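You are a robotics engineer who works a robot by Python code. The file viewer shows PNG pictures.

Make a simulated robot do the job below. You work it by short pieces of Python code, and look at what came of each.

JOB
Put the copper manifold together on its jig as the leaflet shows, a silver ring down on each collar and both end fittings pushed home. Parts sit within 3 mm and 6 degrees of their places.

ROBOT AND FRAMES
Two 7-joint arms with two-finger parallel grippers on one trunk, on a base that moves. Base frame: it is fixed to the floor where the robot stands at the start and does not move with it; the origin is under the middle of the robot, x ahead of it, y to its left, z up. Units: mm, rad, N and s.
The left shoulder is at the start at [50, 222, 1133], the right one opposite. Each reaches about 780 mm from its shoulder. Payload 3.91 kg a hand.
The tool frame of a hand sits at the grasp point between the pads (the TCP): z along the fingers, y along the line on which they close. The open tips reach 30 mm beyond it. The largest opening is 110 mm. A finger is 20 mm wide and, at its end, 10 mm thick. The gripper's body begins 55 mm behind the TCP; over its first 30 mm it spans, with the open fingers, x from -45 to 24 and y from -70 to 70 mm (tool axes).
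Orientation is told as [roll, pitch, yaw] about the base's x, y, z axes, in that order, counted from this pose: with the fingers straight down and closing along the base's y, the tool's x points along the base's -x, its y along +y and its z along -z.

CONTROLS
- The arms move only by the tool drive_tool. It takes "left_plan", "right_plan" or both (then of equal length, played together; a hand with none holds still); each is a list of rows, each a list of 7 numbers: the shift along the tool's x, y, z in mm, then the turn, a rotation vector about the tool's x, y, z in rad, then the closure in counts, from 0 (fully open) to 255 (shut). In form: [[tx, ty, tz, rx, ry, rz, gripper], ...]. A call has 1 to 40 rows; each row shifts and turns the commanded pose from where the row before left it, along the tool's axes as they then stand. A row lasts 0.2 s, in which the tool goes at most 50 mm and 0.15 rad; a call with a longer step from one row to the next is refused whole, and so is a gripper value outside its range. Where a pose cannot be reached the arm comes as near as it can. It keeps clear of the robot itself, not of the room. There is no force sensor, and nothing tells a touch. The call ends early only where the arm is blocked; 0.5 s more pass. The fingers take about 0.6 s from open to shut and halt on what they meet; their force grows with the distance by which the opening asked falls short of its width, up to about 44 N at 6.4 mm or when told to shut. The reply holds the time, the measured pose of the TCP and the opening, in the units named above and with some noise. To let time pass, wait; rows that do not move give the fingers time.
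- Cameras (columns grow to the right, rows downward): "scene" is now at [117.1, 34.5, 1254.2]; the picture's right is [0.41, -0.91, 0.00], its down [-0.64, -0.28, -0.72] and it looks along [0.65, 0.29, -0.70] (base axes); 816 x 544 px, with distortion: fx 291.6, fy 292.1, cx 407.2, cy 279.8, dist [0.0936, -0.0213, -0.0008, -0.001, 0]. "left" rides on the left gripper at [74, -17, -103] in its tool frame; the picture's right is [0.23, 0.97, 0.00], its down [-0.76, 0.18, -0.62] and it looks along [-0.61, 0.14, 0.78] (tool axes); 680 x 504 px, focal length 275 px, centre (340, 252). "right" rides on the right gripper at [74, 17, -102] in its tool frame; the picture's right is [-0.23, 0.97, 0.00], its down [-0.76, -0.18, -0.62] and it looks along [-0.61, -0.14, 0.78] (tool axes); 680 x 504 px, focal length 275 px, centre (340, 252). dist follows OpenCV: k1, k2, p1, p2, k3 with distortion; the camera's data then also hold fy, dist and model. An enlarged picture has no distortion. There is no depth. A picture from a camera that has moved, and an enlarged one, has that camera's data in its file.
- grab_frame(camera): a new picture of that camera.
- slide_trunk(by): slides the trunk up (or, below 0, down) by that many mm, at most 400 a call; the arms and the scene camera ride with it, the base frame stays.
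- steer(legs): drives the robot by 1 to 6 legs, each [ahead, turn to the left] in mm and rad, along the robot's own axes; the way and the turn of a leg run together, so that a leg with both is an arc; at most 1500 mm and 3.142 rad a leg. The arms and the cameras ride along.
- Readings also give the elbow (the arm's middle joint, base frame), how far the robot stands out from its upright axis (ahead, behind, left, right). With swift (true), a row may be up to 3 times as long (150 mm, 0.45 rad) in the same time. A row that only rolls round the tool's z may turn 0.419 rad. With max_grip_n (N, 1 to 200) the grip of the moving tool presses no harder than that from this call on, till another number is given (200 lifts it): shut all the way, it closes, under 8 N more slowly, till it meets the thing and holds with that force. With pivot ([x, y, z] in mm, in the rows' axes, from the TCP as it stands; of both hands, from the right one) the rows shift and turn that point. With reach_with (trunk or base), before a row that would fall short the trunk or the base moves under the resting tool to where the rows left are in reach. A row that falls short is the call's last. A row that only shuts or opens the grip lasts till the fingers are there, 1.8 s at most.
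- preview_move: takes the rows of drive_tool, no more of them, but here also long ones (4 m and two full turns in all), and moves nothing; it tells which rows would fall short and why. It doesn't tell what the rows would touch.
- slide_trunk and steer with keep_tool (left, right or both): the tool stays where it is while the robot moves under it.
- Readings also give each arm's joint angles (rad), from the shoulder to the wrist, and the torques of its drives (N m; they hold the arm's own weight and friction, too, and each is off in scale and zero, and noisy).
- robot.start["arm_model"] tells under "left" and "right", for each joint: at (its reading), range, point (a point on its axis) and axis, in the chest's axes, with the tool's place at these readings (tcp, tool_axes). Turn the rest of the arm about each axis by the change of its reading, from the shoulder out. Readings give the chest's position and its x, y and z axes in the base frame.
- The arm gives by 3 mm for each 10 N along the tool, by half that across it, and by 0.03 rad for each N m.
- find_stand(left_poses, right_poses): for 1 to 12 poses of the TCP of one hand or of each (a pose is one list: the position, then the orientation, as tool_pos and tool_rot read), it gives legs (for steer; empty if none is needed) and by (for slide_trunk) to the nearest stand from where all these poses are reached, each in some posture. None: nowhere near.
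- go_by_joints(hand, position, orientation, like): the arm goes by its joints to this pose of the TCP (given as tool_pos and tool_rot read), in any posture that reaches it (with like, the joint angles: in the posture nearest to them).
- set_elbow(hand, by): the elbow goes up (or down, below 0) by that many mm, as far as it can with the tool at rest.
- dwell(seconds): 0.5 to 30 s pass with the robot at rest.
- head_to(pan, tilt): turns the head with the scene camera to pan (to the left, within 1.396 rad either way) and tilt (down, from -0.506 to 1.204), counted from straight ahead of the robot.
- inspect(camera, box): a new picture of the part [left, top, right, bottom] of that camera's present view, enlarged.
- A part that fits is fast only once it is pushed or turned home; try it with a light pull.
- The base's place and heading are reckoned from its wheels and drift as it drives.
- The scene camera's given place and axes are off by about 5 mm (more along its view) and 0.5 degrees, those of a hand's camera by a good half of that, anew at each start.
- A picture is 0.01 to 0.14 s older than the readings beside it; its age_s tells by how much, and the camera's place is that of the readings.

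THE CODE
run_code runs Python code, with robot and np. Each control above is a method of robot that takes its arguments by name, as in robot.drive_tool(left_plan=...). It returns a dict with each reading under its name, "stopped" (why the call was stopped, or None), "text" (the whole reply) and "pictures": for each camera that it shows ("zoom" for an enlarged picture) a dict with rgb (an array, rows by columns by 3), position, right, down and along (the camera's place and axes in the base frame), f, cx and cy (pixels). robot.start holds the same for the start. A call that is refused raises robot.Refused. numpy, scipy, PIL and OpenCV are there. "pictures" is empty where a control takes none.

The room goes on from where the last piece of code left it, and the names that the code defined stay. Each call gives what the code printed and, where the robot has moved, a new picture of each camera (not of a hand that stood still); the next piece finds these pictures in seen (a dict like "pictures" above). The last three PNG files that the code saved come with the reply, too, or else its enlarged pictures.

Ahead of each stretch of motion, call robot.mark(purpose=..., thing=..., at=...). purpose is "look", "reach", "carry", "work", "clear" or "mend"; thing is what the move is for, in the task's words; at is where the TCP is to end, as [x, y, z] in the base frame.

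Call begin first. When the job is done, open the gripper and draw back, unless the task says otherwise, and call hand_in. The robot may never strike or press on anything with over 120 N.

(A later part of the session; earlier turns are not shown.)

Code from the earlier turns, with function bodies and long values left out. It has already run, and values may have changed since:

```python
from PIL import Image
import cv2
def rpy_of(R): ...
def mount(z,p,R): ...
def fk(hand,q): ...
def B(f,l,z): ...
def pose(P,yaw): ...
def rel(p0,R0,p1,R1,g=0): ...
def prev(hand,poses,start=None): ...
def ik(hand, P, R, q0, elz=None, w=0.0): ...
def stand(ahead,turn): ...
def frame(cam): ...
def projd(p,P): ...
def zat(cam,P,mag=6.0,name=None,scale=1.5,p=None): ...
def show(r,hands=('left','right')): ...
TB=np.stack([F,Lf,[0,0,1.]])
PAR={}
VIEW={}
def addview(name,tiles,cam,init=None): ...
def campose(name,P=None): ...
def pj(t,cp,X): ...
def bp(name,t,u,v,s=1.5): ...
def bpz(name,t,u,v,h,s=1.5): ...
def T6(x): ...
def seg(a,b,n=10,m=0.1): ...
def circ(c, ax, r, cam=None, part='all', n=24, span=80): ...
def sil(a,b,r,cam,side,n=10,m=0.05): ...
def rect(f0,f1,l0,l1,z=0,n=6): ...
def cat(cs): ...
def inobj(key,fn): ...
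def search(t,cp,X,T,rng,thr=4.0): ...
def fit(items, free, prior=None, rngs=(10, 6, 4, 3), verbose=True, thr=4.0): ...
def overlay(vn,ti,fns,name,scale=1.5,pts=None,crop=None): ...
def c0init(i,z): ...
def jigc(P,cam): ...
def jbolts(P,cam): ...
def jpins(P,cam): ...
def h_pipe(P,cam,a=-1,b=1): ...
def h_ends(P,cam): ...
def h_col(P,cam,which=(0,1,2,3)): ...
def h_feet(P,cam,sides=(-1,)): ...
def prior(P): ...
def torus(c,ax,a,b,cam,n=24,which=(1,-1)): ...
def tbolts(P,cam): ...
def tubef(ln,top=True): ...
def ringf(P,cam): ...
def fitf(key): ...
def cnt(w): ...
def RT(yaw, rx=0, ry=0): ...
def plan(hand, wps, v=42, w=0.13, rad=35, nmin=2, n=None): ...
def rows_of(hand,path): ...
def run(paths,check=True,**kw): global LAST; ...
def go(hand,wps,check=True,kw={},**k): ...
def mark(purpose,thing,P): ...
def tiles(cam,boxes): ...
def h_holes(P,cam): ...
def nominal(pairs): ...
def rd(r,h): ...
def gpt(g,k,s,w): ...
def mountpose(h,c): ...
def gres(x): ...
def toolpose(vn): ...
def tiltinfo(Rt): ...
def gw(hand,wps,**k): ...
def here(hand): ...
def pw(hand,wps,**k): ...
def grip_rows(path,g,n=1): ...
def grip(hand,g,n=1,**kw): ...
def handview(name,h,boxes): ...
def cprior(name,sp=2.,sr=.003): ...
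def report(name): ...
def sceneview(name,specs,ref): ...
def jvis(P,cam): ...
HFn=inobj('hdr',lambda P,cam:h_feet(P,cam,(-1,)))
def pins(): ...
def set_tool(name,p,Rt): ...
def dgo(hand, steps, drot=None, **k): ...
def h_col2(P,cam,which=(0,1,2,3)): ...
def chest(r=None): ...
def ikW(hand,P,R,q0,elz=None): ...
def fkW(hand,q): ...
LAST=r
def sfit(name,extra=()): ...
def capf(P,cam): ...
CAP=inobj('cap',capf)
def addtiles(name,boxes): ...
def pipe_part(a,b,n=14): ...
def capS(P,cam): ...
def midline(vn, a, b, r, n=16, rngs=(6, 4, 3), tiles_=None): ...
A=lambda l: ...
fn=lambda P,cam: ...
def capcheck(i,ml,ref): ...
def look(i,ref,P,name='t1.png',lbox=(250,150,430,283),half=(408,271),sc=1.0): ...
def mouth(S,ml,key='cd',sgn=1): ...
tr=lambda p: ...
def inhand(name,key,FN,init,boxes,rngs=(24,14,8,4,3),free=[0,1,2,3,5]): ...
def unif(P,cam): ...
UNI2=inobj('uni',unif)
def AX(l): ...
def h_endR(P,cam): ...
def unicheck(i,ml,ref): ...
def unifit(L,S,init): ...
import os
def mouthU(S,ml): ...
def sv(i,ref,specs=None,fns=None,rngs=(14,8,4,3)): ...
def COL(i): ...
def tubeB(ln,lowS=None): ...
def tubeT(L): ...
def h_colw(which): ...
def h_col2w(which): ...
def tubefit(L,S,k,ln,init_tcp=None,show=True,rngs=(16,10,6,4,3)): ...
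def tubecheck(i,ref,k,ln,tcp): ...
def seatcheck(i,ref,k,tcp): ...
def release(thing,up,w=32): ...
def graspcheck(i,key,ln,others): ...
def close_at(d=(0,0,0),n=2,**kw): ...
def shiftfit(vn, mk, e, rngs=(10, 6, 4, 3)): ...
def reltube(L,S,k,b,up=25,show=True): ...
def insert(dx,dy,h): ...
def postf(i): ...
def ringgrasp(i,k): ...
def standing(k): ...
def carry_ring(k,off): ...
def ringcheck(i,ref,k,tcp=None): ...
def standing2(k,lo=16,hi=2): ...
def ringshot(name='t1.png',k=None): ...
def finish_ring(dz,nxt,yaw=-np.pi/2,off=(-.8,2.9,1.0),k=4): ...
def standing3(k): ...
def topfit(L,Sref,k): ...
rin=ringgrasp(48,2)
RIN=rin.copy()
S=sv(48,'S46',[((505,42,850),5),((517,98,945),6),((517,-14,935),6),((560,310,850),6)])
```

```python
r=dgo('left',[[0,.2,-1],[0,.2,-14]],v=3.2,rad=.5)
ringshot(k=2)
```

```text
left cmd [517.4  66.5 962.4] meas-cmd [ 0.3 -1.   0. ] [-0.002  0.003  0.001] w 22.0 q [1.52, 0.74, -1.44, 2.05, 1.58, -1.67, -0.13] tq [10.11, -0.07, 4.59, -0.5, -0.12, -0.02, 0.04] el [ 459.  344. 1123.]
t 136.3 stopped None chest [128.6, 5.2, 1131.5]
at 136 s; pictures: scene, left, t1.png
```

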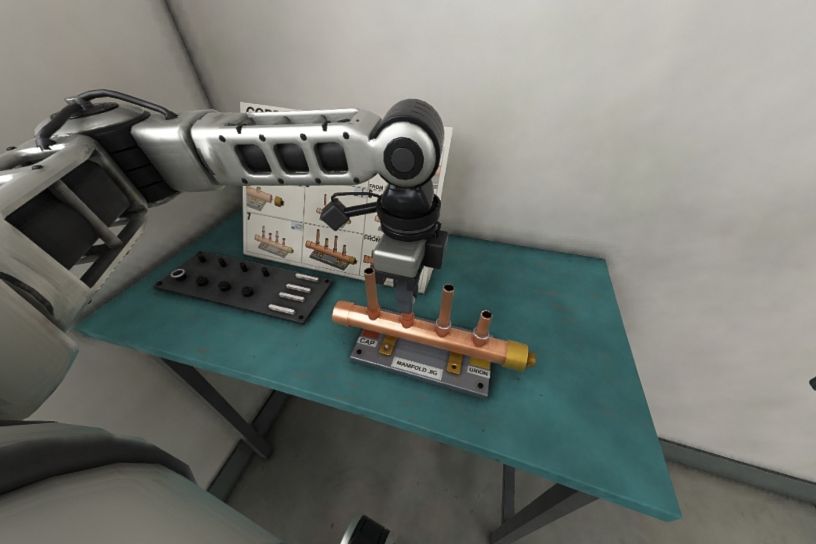

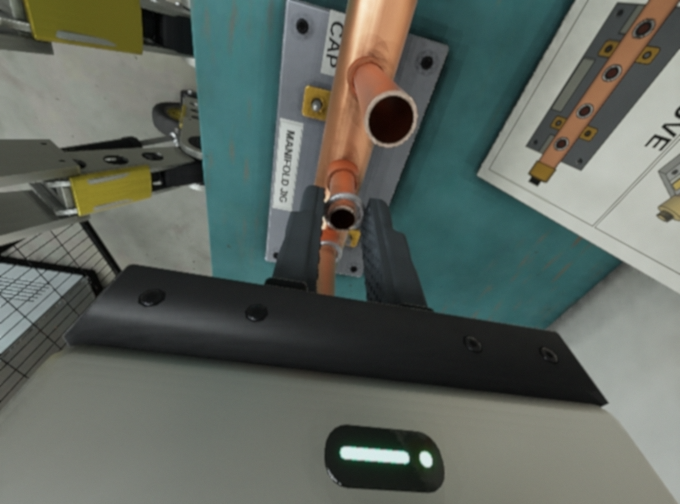

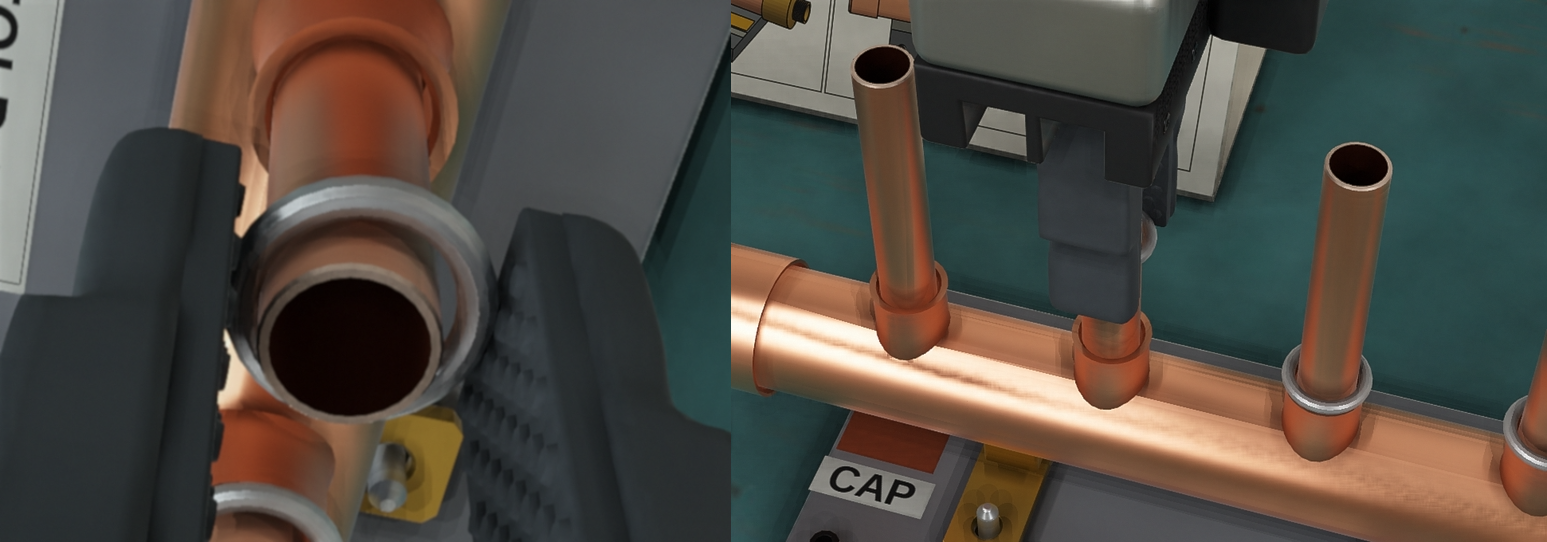

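```python
r=finish_ring(28,3,yaw=np.radians(-35),off=(0.2,2.6,0.6),k=2)
rin=ringgrasp(50,3);os.remove('t2.png')
z_=zat('scene',TB.T@np.array([517,55,930.]),5,'t3.png',1.0)
```

```text
left cmd [517.4  66.5 934.4] meas-cmd [-0.3 -0.9  0. ] [ 0.     0.003 -0.   ] w 22.0 q [1.46, 0.74, -1.47, 2.05, 1.51, -1.63, -0.14] tq [10.58, 0.83, 5.0, 0.16, 0.0, 0.04, -0.04] el [ 458.  349. 1110.]
t 137.6 stopped None chest [128.6, 5.3, 1131.5]
left cmd [517.4  66.5 934.4] meas-cmd [-0.4 -0.9  0. ] [-0.002  0.003 -0.   ] w 35.9 q [1.46, 0.74, -1.47, 2.05, 1.51, -1.63, -0.14] tq [10.75, 0.6, 5.04, -0.1, 0.04, -0.06, 0.0] el [ 458.  349. 1110.]
t 138.2 stopped None chest [128.6, 5.3, 1131.5]
left cmd [537.1 542.4 869.4] meas-cmd [-0.6 -1.  -0.8] [-0.004  0.004 -0.003] w 34.3 q [1.22, 1.57, -1.48, 1.32, 1.64, -1.32, -0.74] tq [6.0, 5.43, 5.09, -0.64, -0.04, -0.07, 0.03] el [ 262.  484. 1128.]
t 142.4 stopped None chest [128.1, 4.4, 1132.5]
L50 n96 med0.26
ring in tool [ 1.872  1.697 24.011] table offset [ -0.56    2.464 -24.011]
at 142 s; pictures: scene, left, t1.png, t3.png
```

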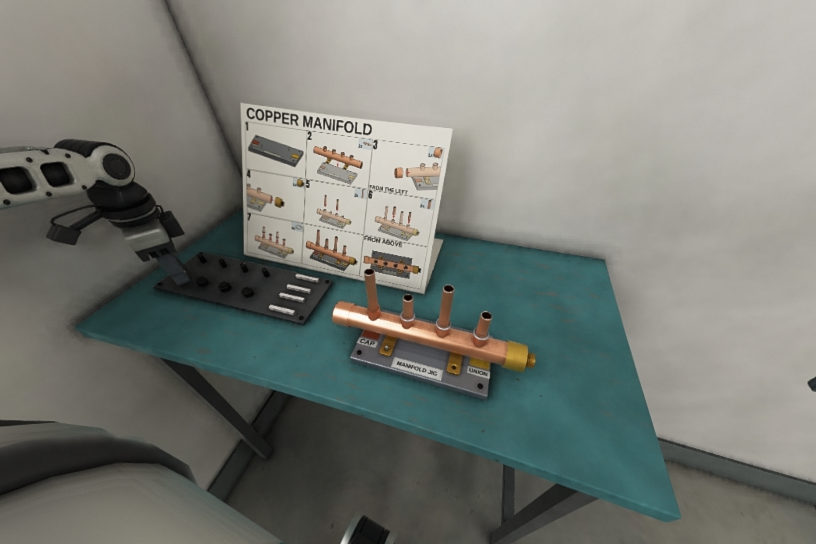

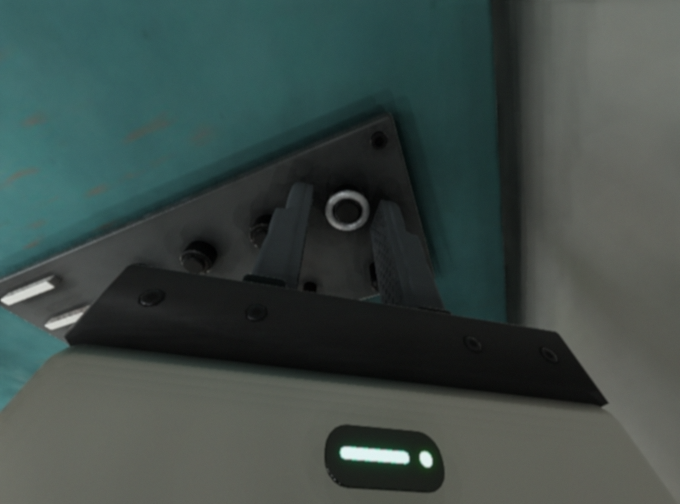

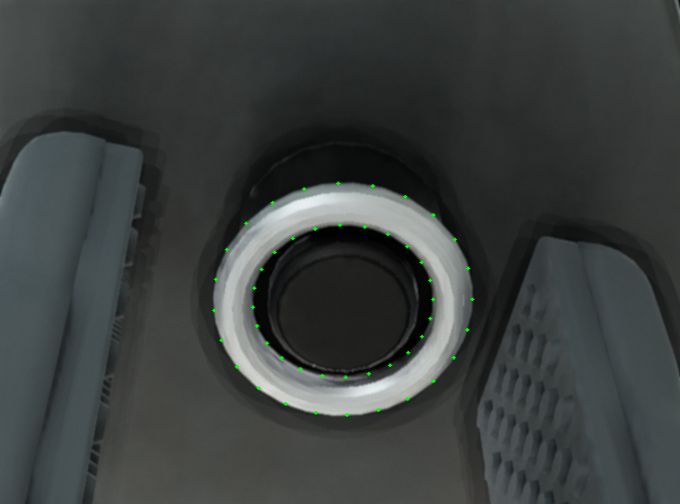

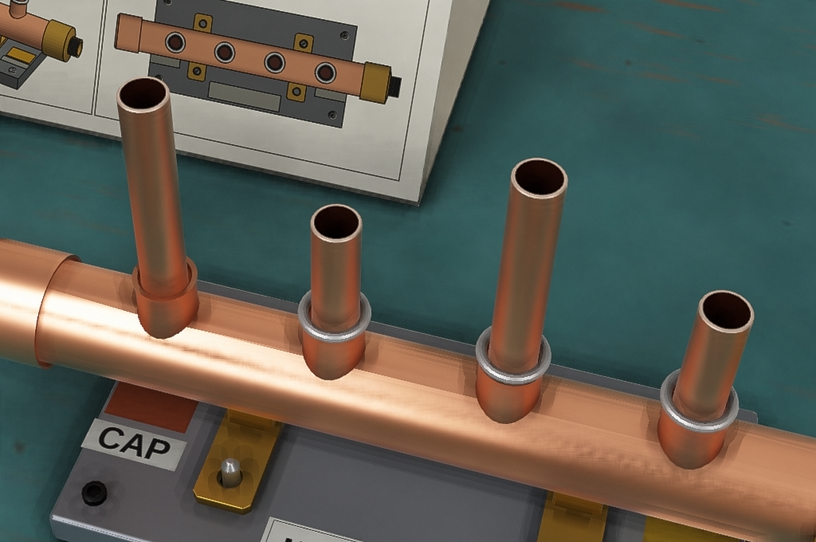

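```python
close_at([-.1,1.8,0],max_grip_n=15)
rin=ringgrasp(51,3);RIN=rin.copy();RIN[2]-=.1
S=sv(51,'S49',[((505,42,850),5),((517,98,945),6),((517,-14,935),6),((560,310,850),6)])
fit([(S,f) for f in(pipe_part(-120,120,24),HFn,h_col2w((0,)))],{'hdr':[0,1,5]},rngs=(6,4,3),verbose=False);print(PAR['hdr'])
r=carry_ring(1,[-.7,3.0,.5])
d_=ringcheck(52,'S51',1)
d_,dc=topfit('L52','S51',1)
```

```text
left cmd [537.  544.2 869.4] meas-cmd [-0.4 -1.7 -1.7] [-0.004  0.003 -0.004] w 22.7 q [1.22, 1.57, -1.48, 1.31, 1.64, -1.32, -0.75] tq [5.27, 5.05, 5.01, -0.91, 0.0, -0.04, -0.01] el [ 262.  484. 1128.]
t 143.3 stopped None chest [128.1, 4.4, 1132.5]
L51 n93 med0.30
ring in tool [-0.069  0.215 24.269] table offset [  0.179   0.137 -24.269]
[516.815  42.403 871.758   0.      0.      0.   ]
left cmd [ 517.3  122.8 1010.7] meas-cmd [-0.3 -1.6 -1.9] [0.004 0.    0.005] w 22.1 q [1.57, 0.92, -1.33, 2.1, 1.69, -1.78, -0.24] tq [9.59, -0.01, 5.0, -0.7, 0.0, 0.06, 0.04] el [ 428.  389. 1138.]
t 147.0 stopped None chest [128.1, 4.4, 1132.3]
L52 TCP [ 516.44  125.57 1008.91] rpy [ 0.007  0.    -1.566] minus cmd [-0.84  2.74 -1.77] [ 0.    -0.007  0.004] minus reading [-0.54  4.31  0.11]
L52 n81 med0.26
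ring in tool [-0.028  0.13  24.045] tilt 0.005010058348828273 ring - top (model) [-0.458 -0.344  3.357]
L52 n118 med0.41 | S51 n96 med1.13
top [ -0.121   0.372 981.179   0.406   0.081] ring - top [ 0.062 -0.583  3.691] ring - collar [-0.059 -0.211 80.729]
at 147 s; pictures: scene, left, t1.png, t2.png
```

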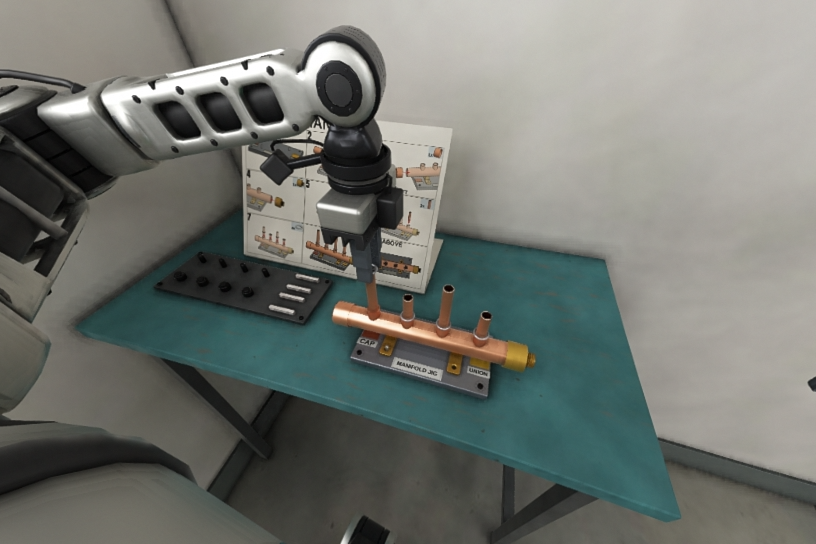

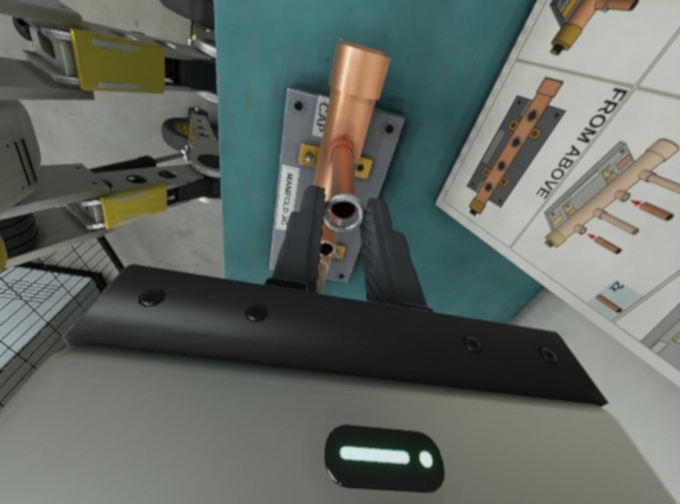

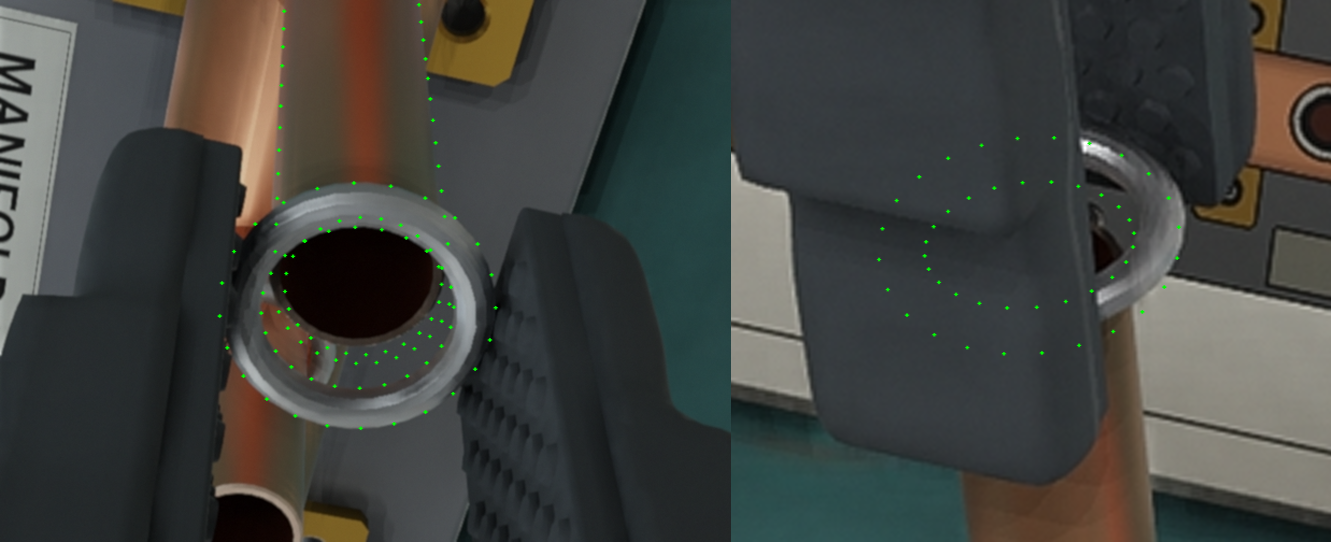

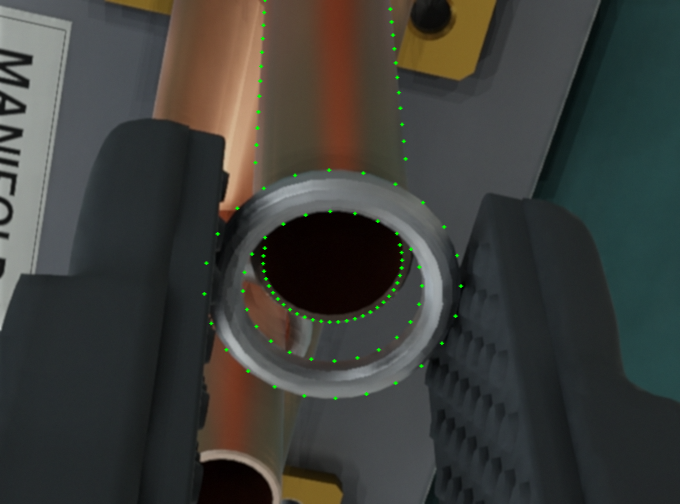

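```python
r=dgo('left',[[0,.4,-1],[0,.4,-14]],v=3.2,rad=.5)
ringshot(k=1)
```

```text
left cmd [517.3 123.2 996.7] meas-cmd [-0.9 -0.2 -1.9] [0.002 0.    0.005] w 22.1 q [1.56, 0.93, -1.36, 2.11, 1.66, -1.75, -0.25] tq [9.82, -0.35, 4.79, -0.97, -0.05, -0.01, 0.01] el [ 426.  392. 1133.]
t 148.7 stopped None chest [127.6, 5.1, 1131.5]
at 149 s; pictures: scene, left, t1.png
```

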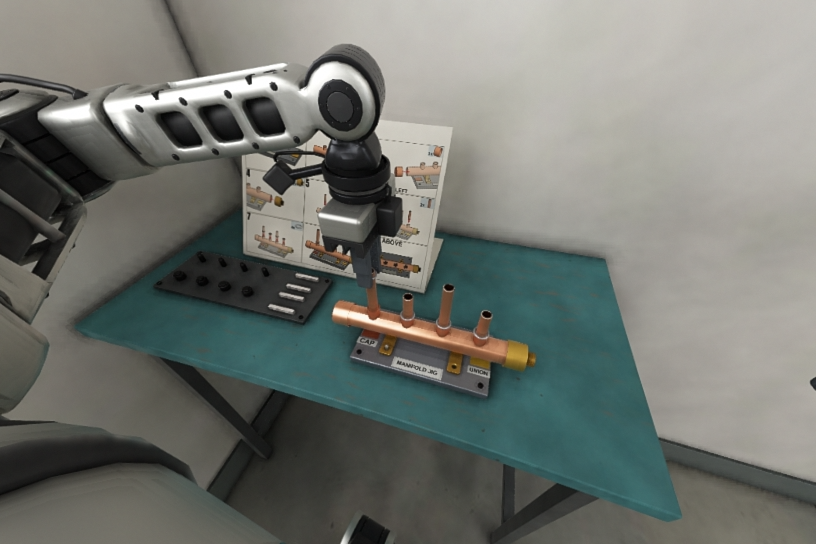

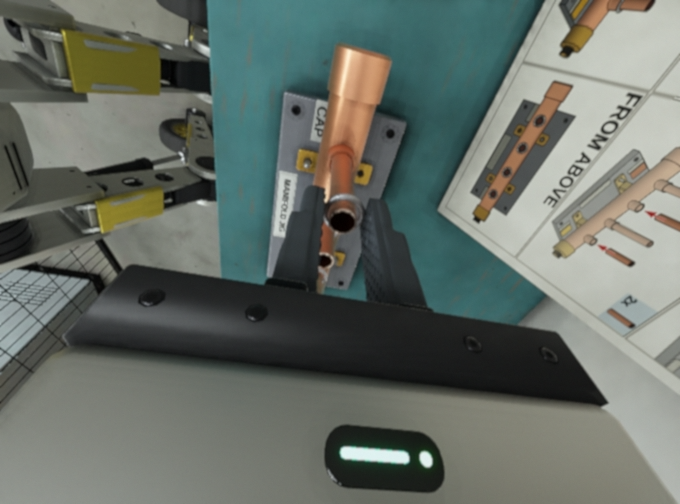

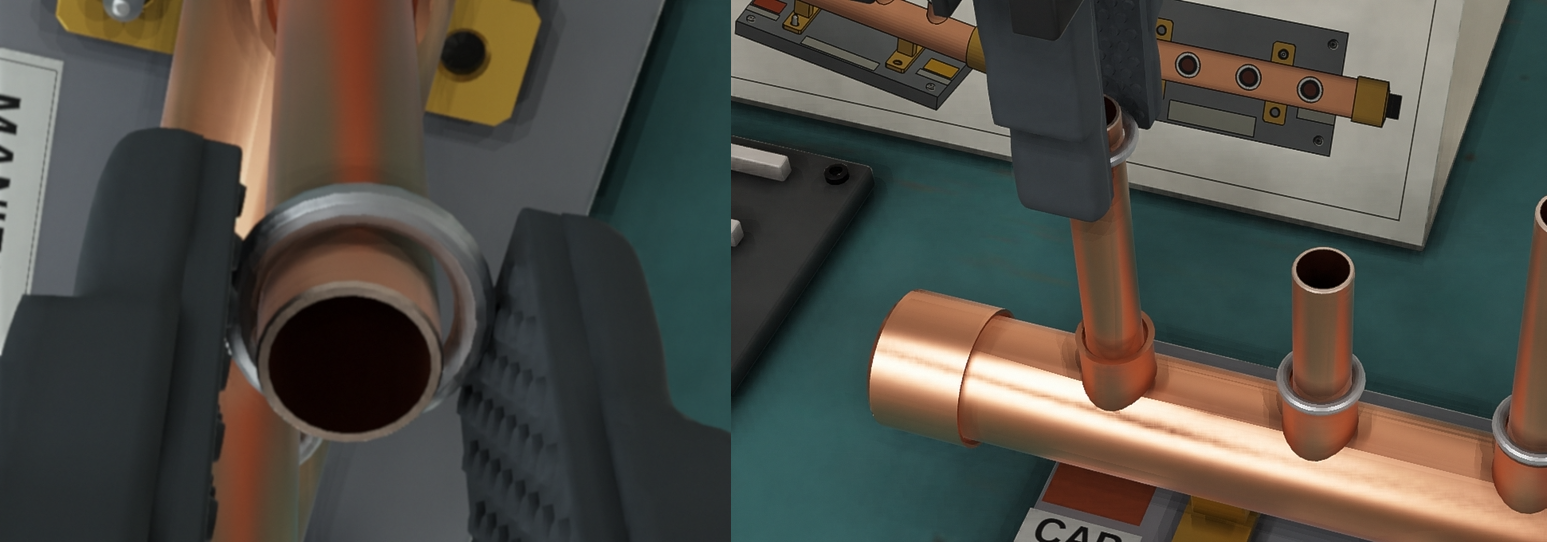

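```python
r=dgo('left',[[0,0,-61]],v=9)
release('silver ring',1035,36)
h=here('left');mark('clear','silver ring',[480,310,1065])
r=gw('left',[([h[0],h[1],1045],None,None),([480,310,1065],None,0)],v=40,rad=25)
S=sv(53,'S51',[((505,42,850),5),((517,120,915),6),((517,-40,915),6),((560,310,850),6),((517,42,925),3.4)])
fit([(S,f) for f in(pipe_part(-120,120,24),HFn)],{'hdr':[0,1,5]},rngs=(6,4,3),verbose=False);print('header - jig',PAR['hdr'][:2]-PAR['jig'][:2],PAR['hdr'][5])
PAR['cap']=np.array([516.8,166,871.3,0,0,0]);PAR['uni']=np.array([516.8,-80.7,871.3,0,0,0])
fit([(S,CAP)],{'cap':[1,2,3]},rngs=(8,4,3),verbose=False);fit([(S,UNI2)],{'uni':[1,2,3]},rngs=(8,4,3),verbose=False)
print('cap mouth',PAR['cap'][1]-PAR['hdr'][1],PAR['cap'][2:4],'union mouth',PAR['uni'][1]-PAR['hdr'][1],PAR['uni'][2:4])
fs=[]
for k in(1,2,3,4):
    c=COL(k);key='top%d'%k;z0=981.3 if k in(1,3) else 946.6;PAR[key]=np.r_[c[:2],z0,c[:2]]
    fit([(S,standing2(k,20))],{key:None},lambda P:np.r_[(P[key][3:5]-c[:2])/.3,(P[key][:2]-P[key][3:5])/.3],rngs=(8,4,3),verbose=False)
    PAR['fr%d'%k]=np.r_[c+[0,0,1.6],0,0,0];f_=inobj('fr%d'%k,ringf);fs+=[f_,standing2(k,20)]
    fit([(S,f_)],{'fr%d'%k:[0,1,2]},lambda P:[(P['fr%d'%k][0]-c[0])/.2],rngs=(6,4,3),verbose=False)
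    print(k,'tube top - collar',(PAR[key][:3]-c).round(1),'ring - collar',(PAR['fr%d'%k][:3]-c).round(1))
Image.fromarray(VIEW[S]['tiles'][4]['rgb']).resize((1224,813),Image.LANCZOS).save('t1.png')
Image.fromarray(np.hstack([overlay(S,i,fs+[CAP,UNI2],None,1.0) for i in(1,2)])).save('t2.png')
```

```text
left cmd [517.3 123.2 935.7] meas-cmd [-0.8 -2.1 -0.5] [0.004 0.    0.005] w 22.1 q [1.46, 0.94, -1.46, 2.13, 1.52, -1.62, -0.26] tq [9.28, 0.65, 5.01, -0.45, -0.01, -0.03, -0.05] el [ 423.  395. 1108.]
t 150.8 stopped None chest [128.5, 5.0, 1129.4]
left cmd [517.3 123.2 935.7] meas-cmd [-0.8 -2.  -0.6] [0.002 0.    0.005] w 35.8 q [1.46, 0.94, -1.46, 2.13, 1.52, -1.62, -0.26] tq [9.56, 0.8, 4.98, -0.12, 0.01, -0.05, -0.01] el [ 423.  395. 1108.]
t 151.4 stopped None chest [128.5, 5.1, 1129.5]
left cmd [ 480.7  307.  1064.5] meas-cmd [ 0.8 -0.7 -1.3] [ 0.001 -0.002  0.001] w 109.9 q [1.63, 1.51, -1.19, 2.11, 1.82, -1.95, -0.79] tq [5.96, -0.97, 4.54, -1.6, -0.01, -0.13, 0.05] el [ 278.  479. 1145.]
t 153.8 stopped None chest [127.7, 4.1, 1133.0]
header - jig [-0.486  0.468] 0.00021345294434146358
cap mouth 123.2731650080814 [871.54    0.003] union mouth -123.07461836868414 [871.63    0.002]
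1 tube top - collar [ 0.  -0.1 77.8] ring - collar [0.1 0.2 2.2]
2 tube top - collar [ 0.1 -0.6 42.6] ring - collar [ 0.1 -0.3  2. ]
3 tube top - collar [ 0.2 -0.3 77.7] ring - collar [ 0.1 -0.2  3. ]
4 tube top - collar [-0.   0.2 42.4] ring - collar [0.1 0.4 1.7]
at 154 s; pictures: scene, left, t1.png, t2.png
```

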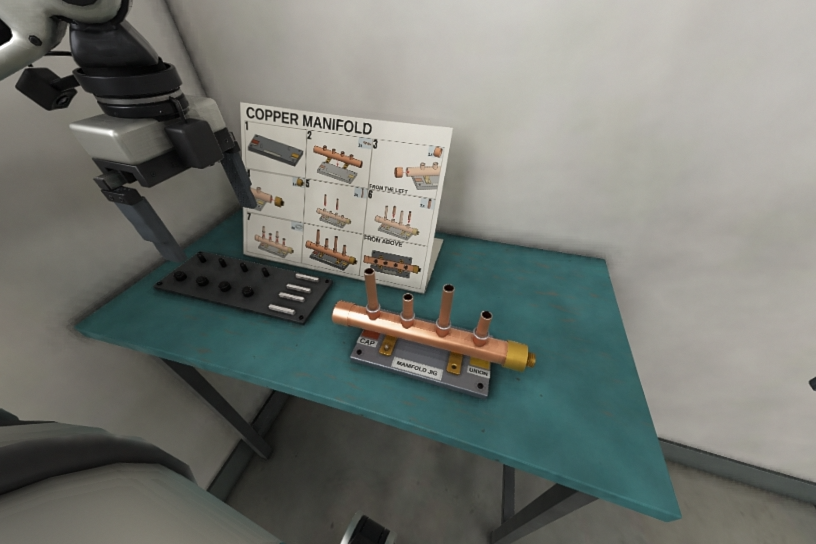

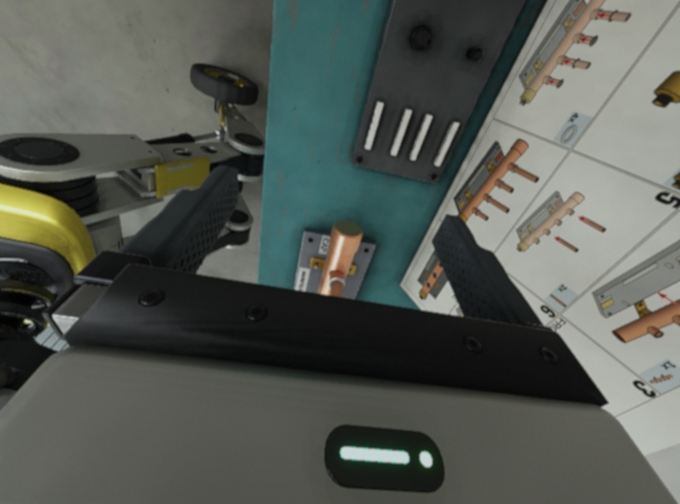

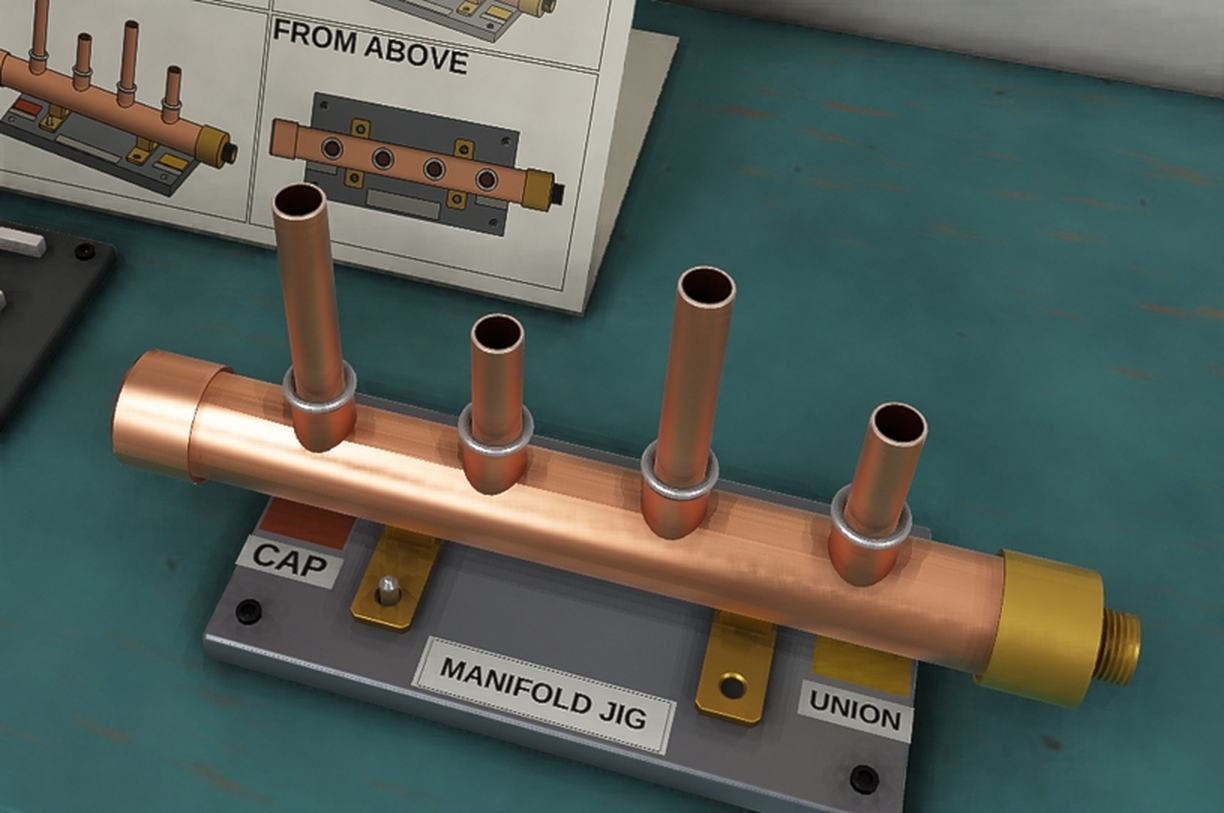

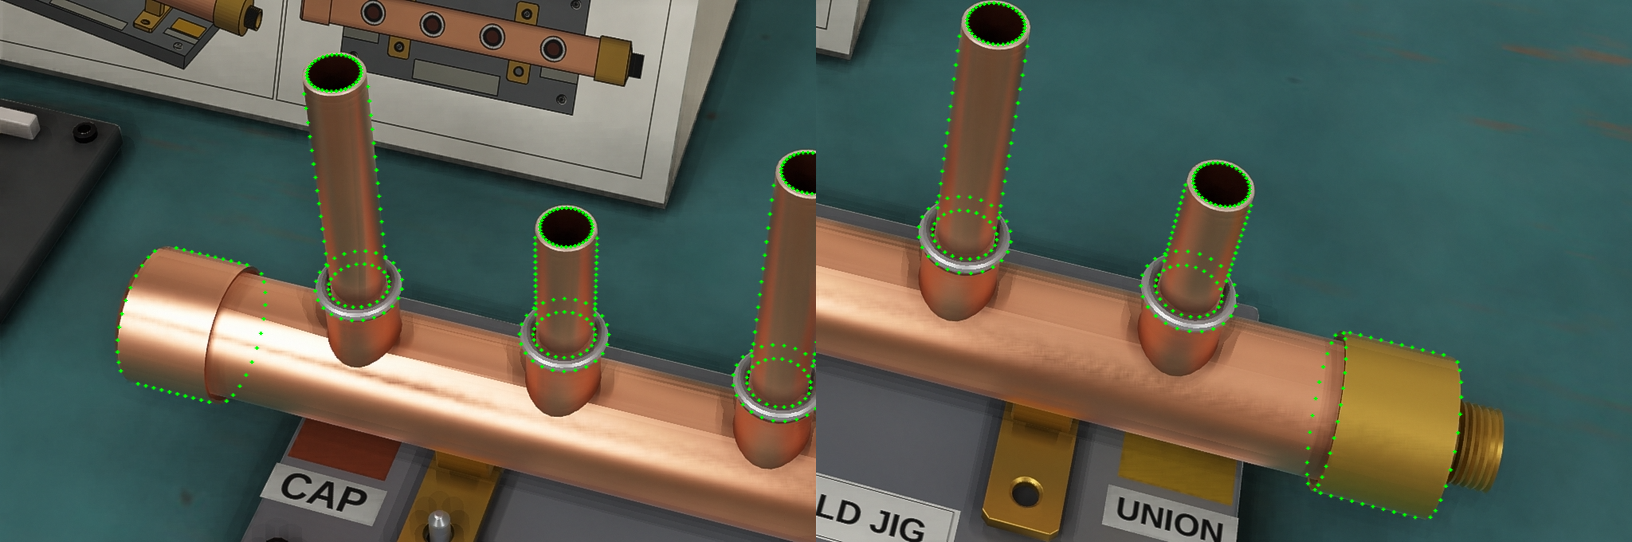

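```python
ims=[]
for k in(1,2,3,4):
    c=COL(k);key='fr%d'%k;PAR[key]=np.r_[c+[0,0,1.7],0,0,0];f_=inobj(key,ringf)
    fit([(S,f_)],{key:[0,1,3,4]},rngs=(6,4,3),verbose=False);print(k,'offset if seated',(PAR[key][:2]-c[:2]).round(2),'tilt deg',np.degrees(PAR[key][3:5]).round(1))
    z=zat('scene',TB.T@c,16);ims.append(cv2.resize(z['rgb'][:,137:679],(380,380),interpolation=cv2.INTER_AREA))
Image.fromarray(np.hstack(ims)).save('t1.png')
print(LAST['left_gripper_width'],LAST['right_gripper_width'])
```

```text
1 offset if seated [0.17 0.14] tilt deg [10.9 -5.5]
2 offset if seated [-0.03 -0.16] tilt deg [-3.4 -7.5]
3 offset if seated [ 0.82 -0.06] tilt deg [-0.2 -9. ]
4 offset if seated [0.37 0.3 ] tilt deg [0.6 6.3]
109.9 109.5
at 154 s; pictures: t1.png
```

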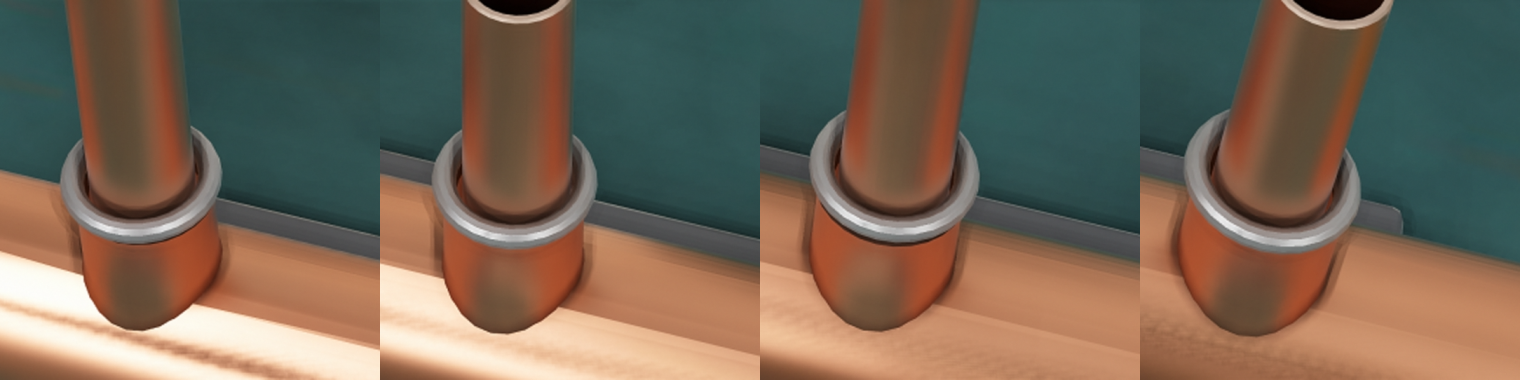

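```python
def ring_vis(P,cam):
    X,T=torus(np.zeros(3),[0,0,1],P['ud'][1],P['ud'][2],cam,96,(1,))[0];i=np.r_[0:34,63:96];return [(X[i],T[i])]
ims=[]
for k in(1,2,3,4):
    c=COL(k);key='fr%d'%k;z=zat('scene',TB.T@c,12);addview('F%d'%k,[z],'scene',PAR['c_'+S]);PAR[key]=np.r_[c+[.8 if k==3 else .2,0,1.7],0,0,0];f_=inobj(key,ring_vis)
    fit([('F%d'%k,f_)],{key:[0,1,3,4]},rngs=(4,3,3),thr=2);print(k,'offset',(PAR[key][:2]-c[:2]).round(2),'tilt deg',np.degrees(PAR[key][3:5]).round(1))
    ims.append(overlay('F%d'%k,0,[f_],None,1.4,crop=(381,190,761,570)))
Image.fromarray(np.hstack(ims)).save('t1.png')
```

```text
F1 n67 med0.38
1 offset [0.18 0.3 ] tilt deg [-0.7  1.6]
F2 n67 med0.46
2 offset [-0.02 -0.16] tilt deg [-0.4  1.8]
F3 n67 med0.49
3 offset [ 0.83 -0.04] tilt deg [-0.1  1.6]
F4 n67 med0.52
4 offset [-0.13  0.42] tilt deg [0.3 1.6]
at 154 s; pictures: t1.png
```

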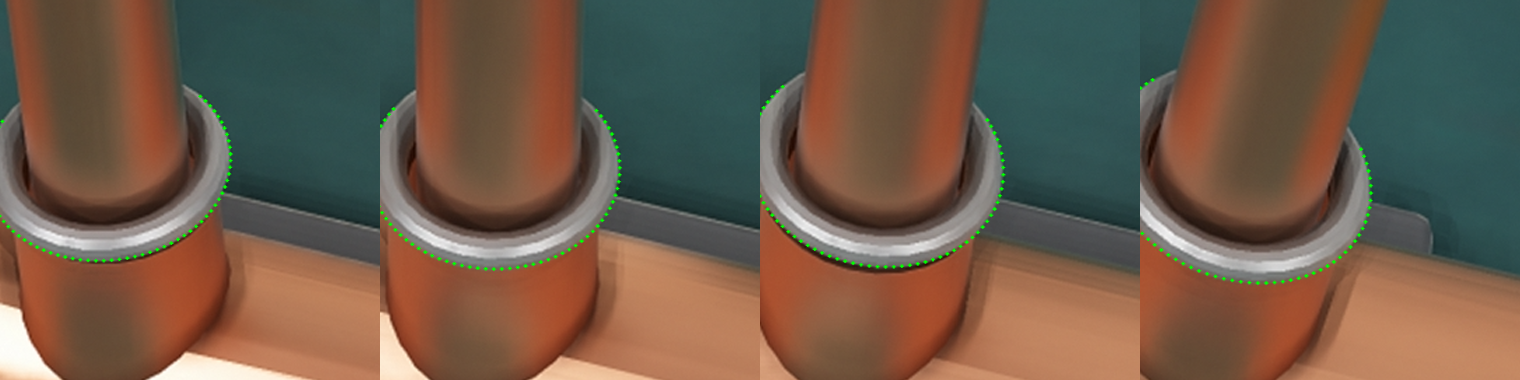

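Request:
hand_in()

```text
Handed in.
```

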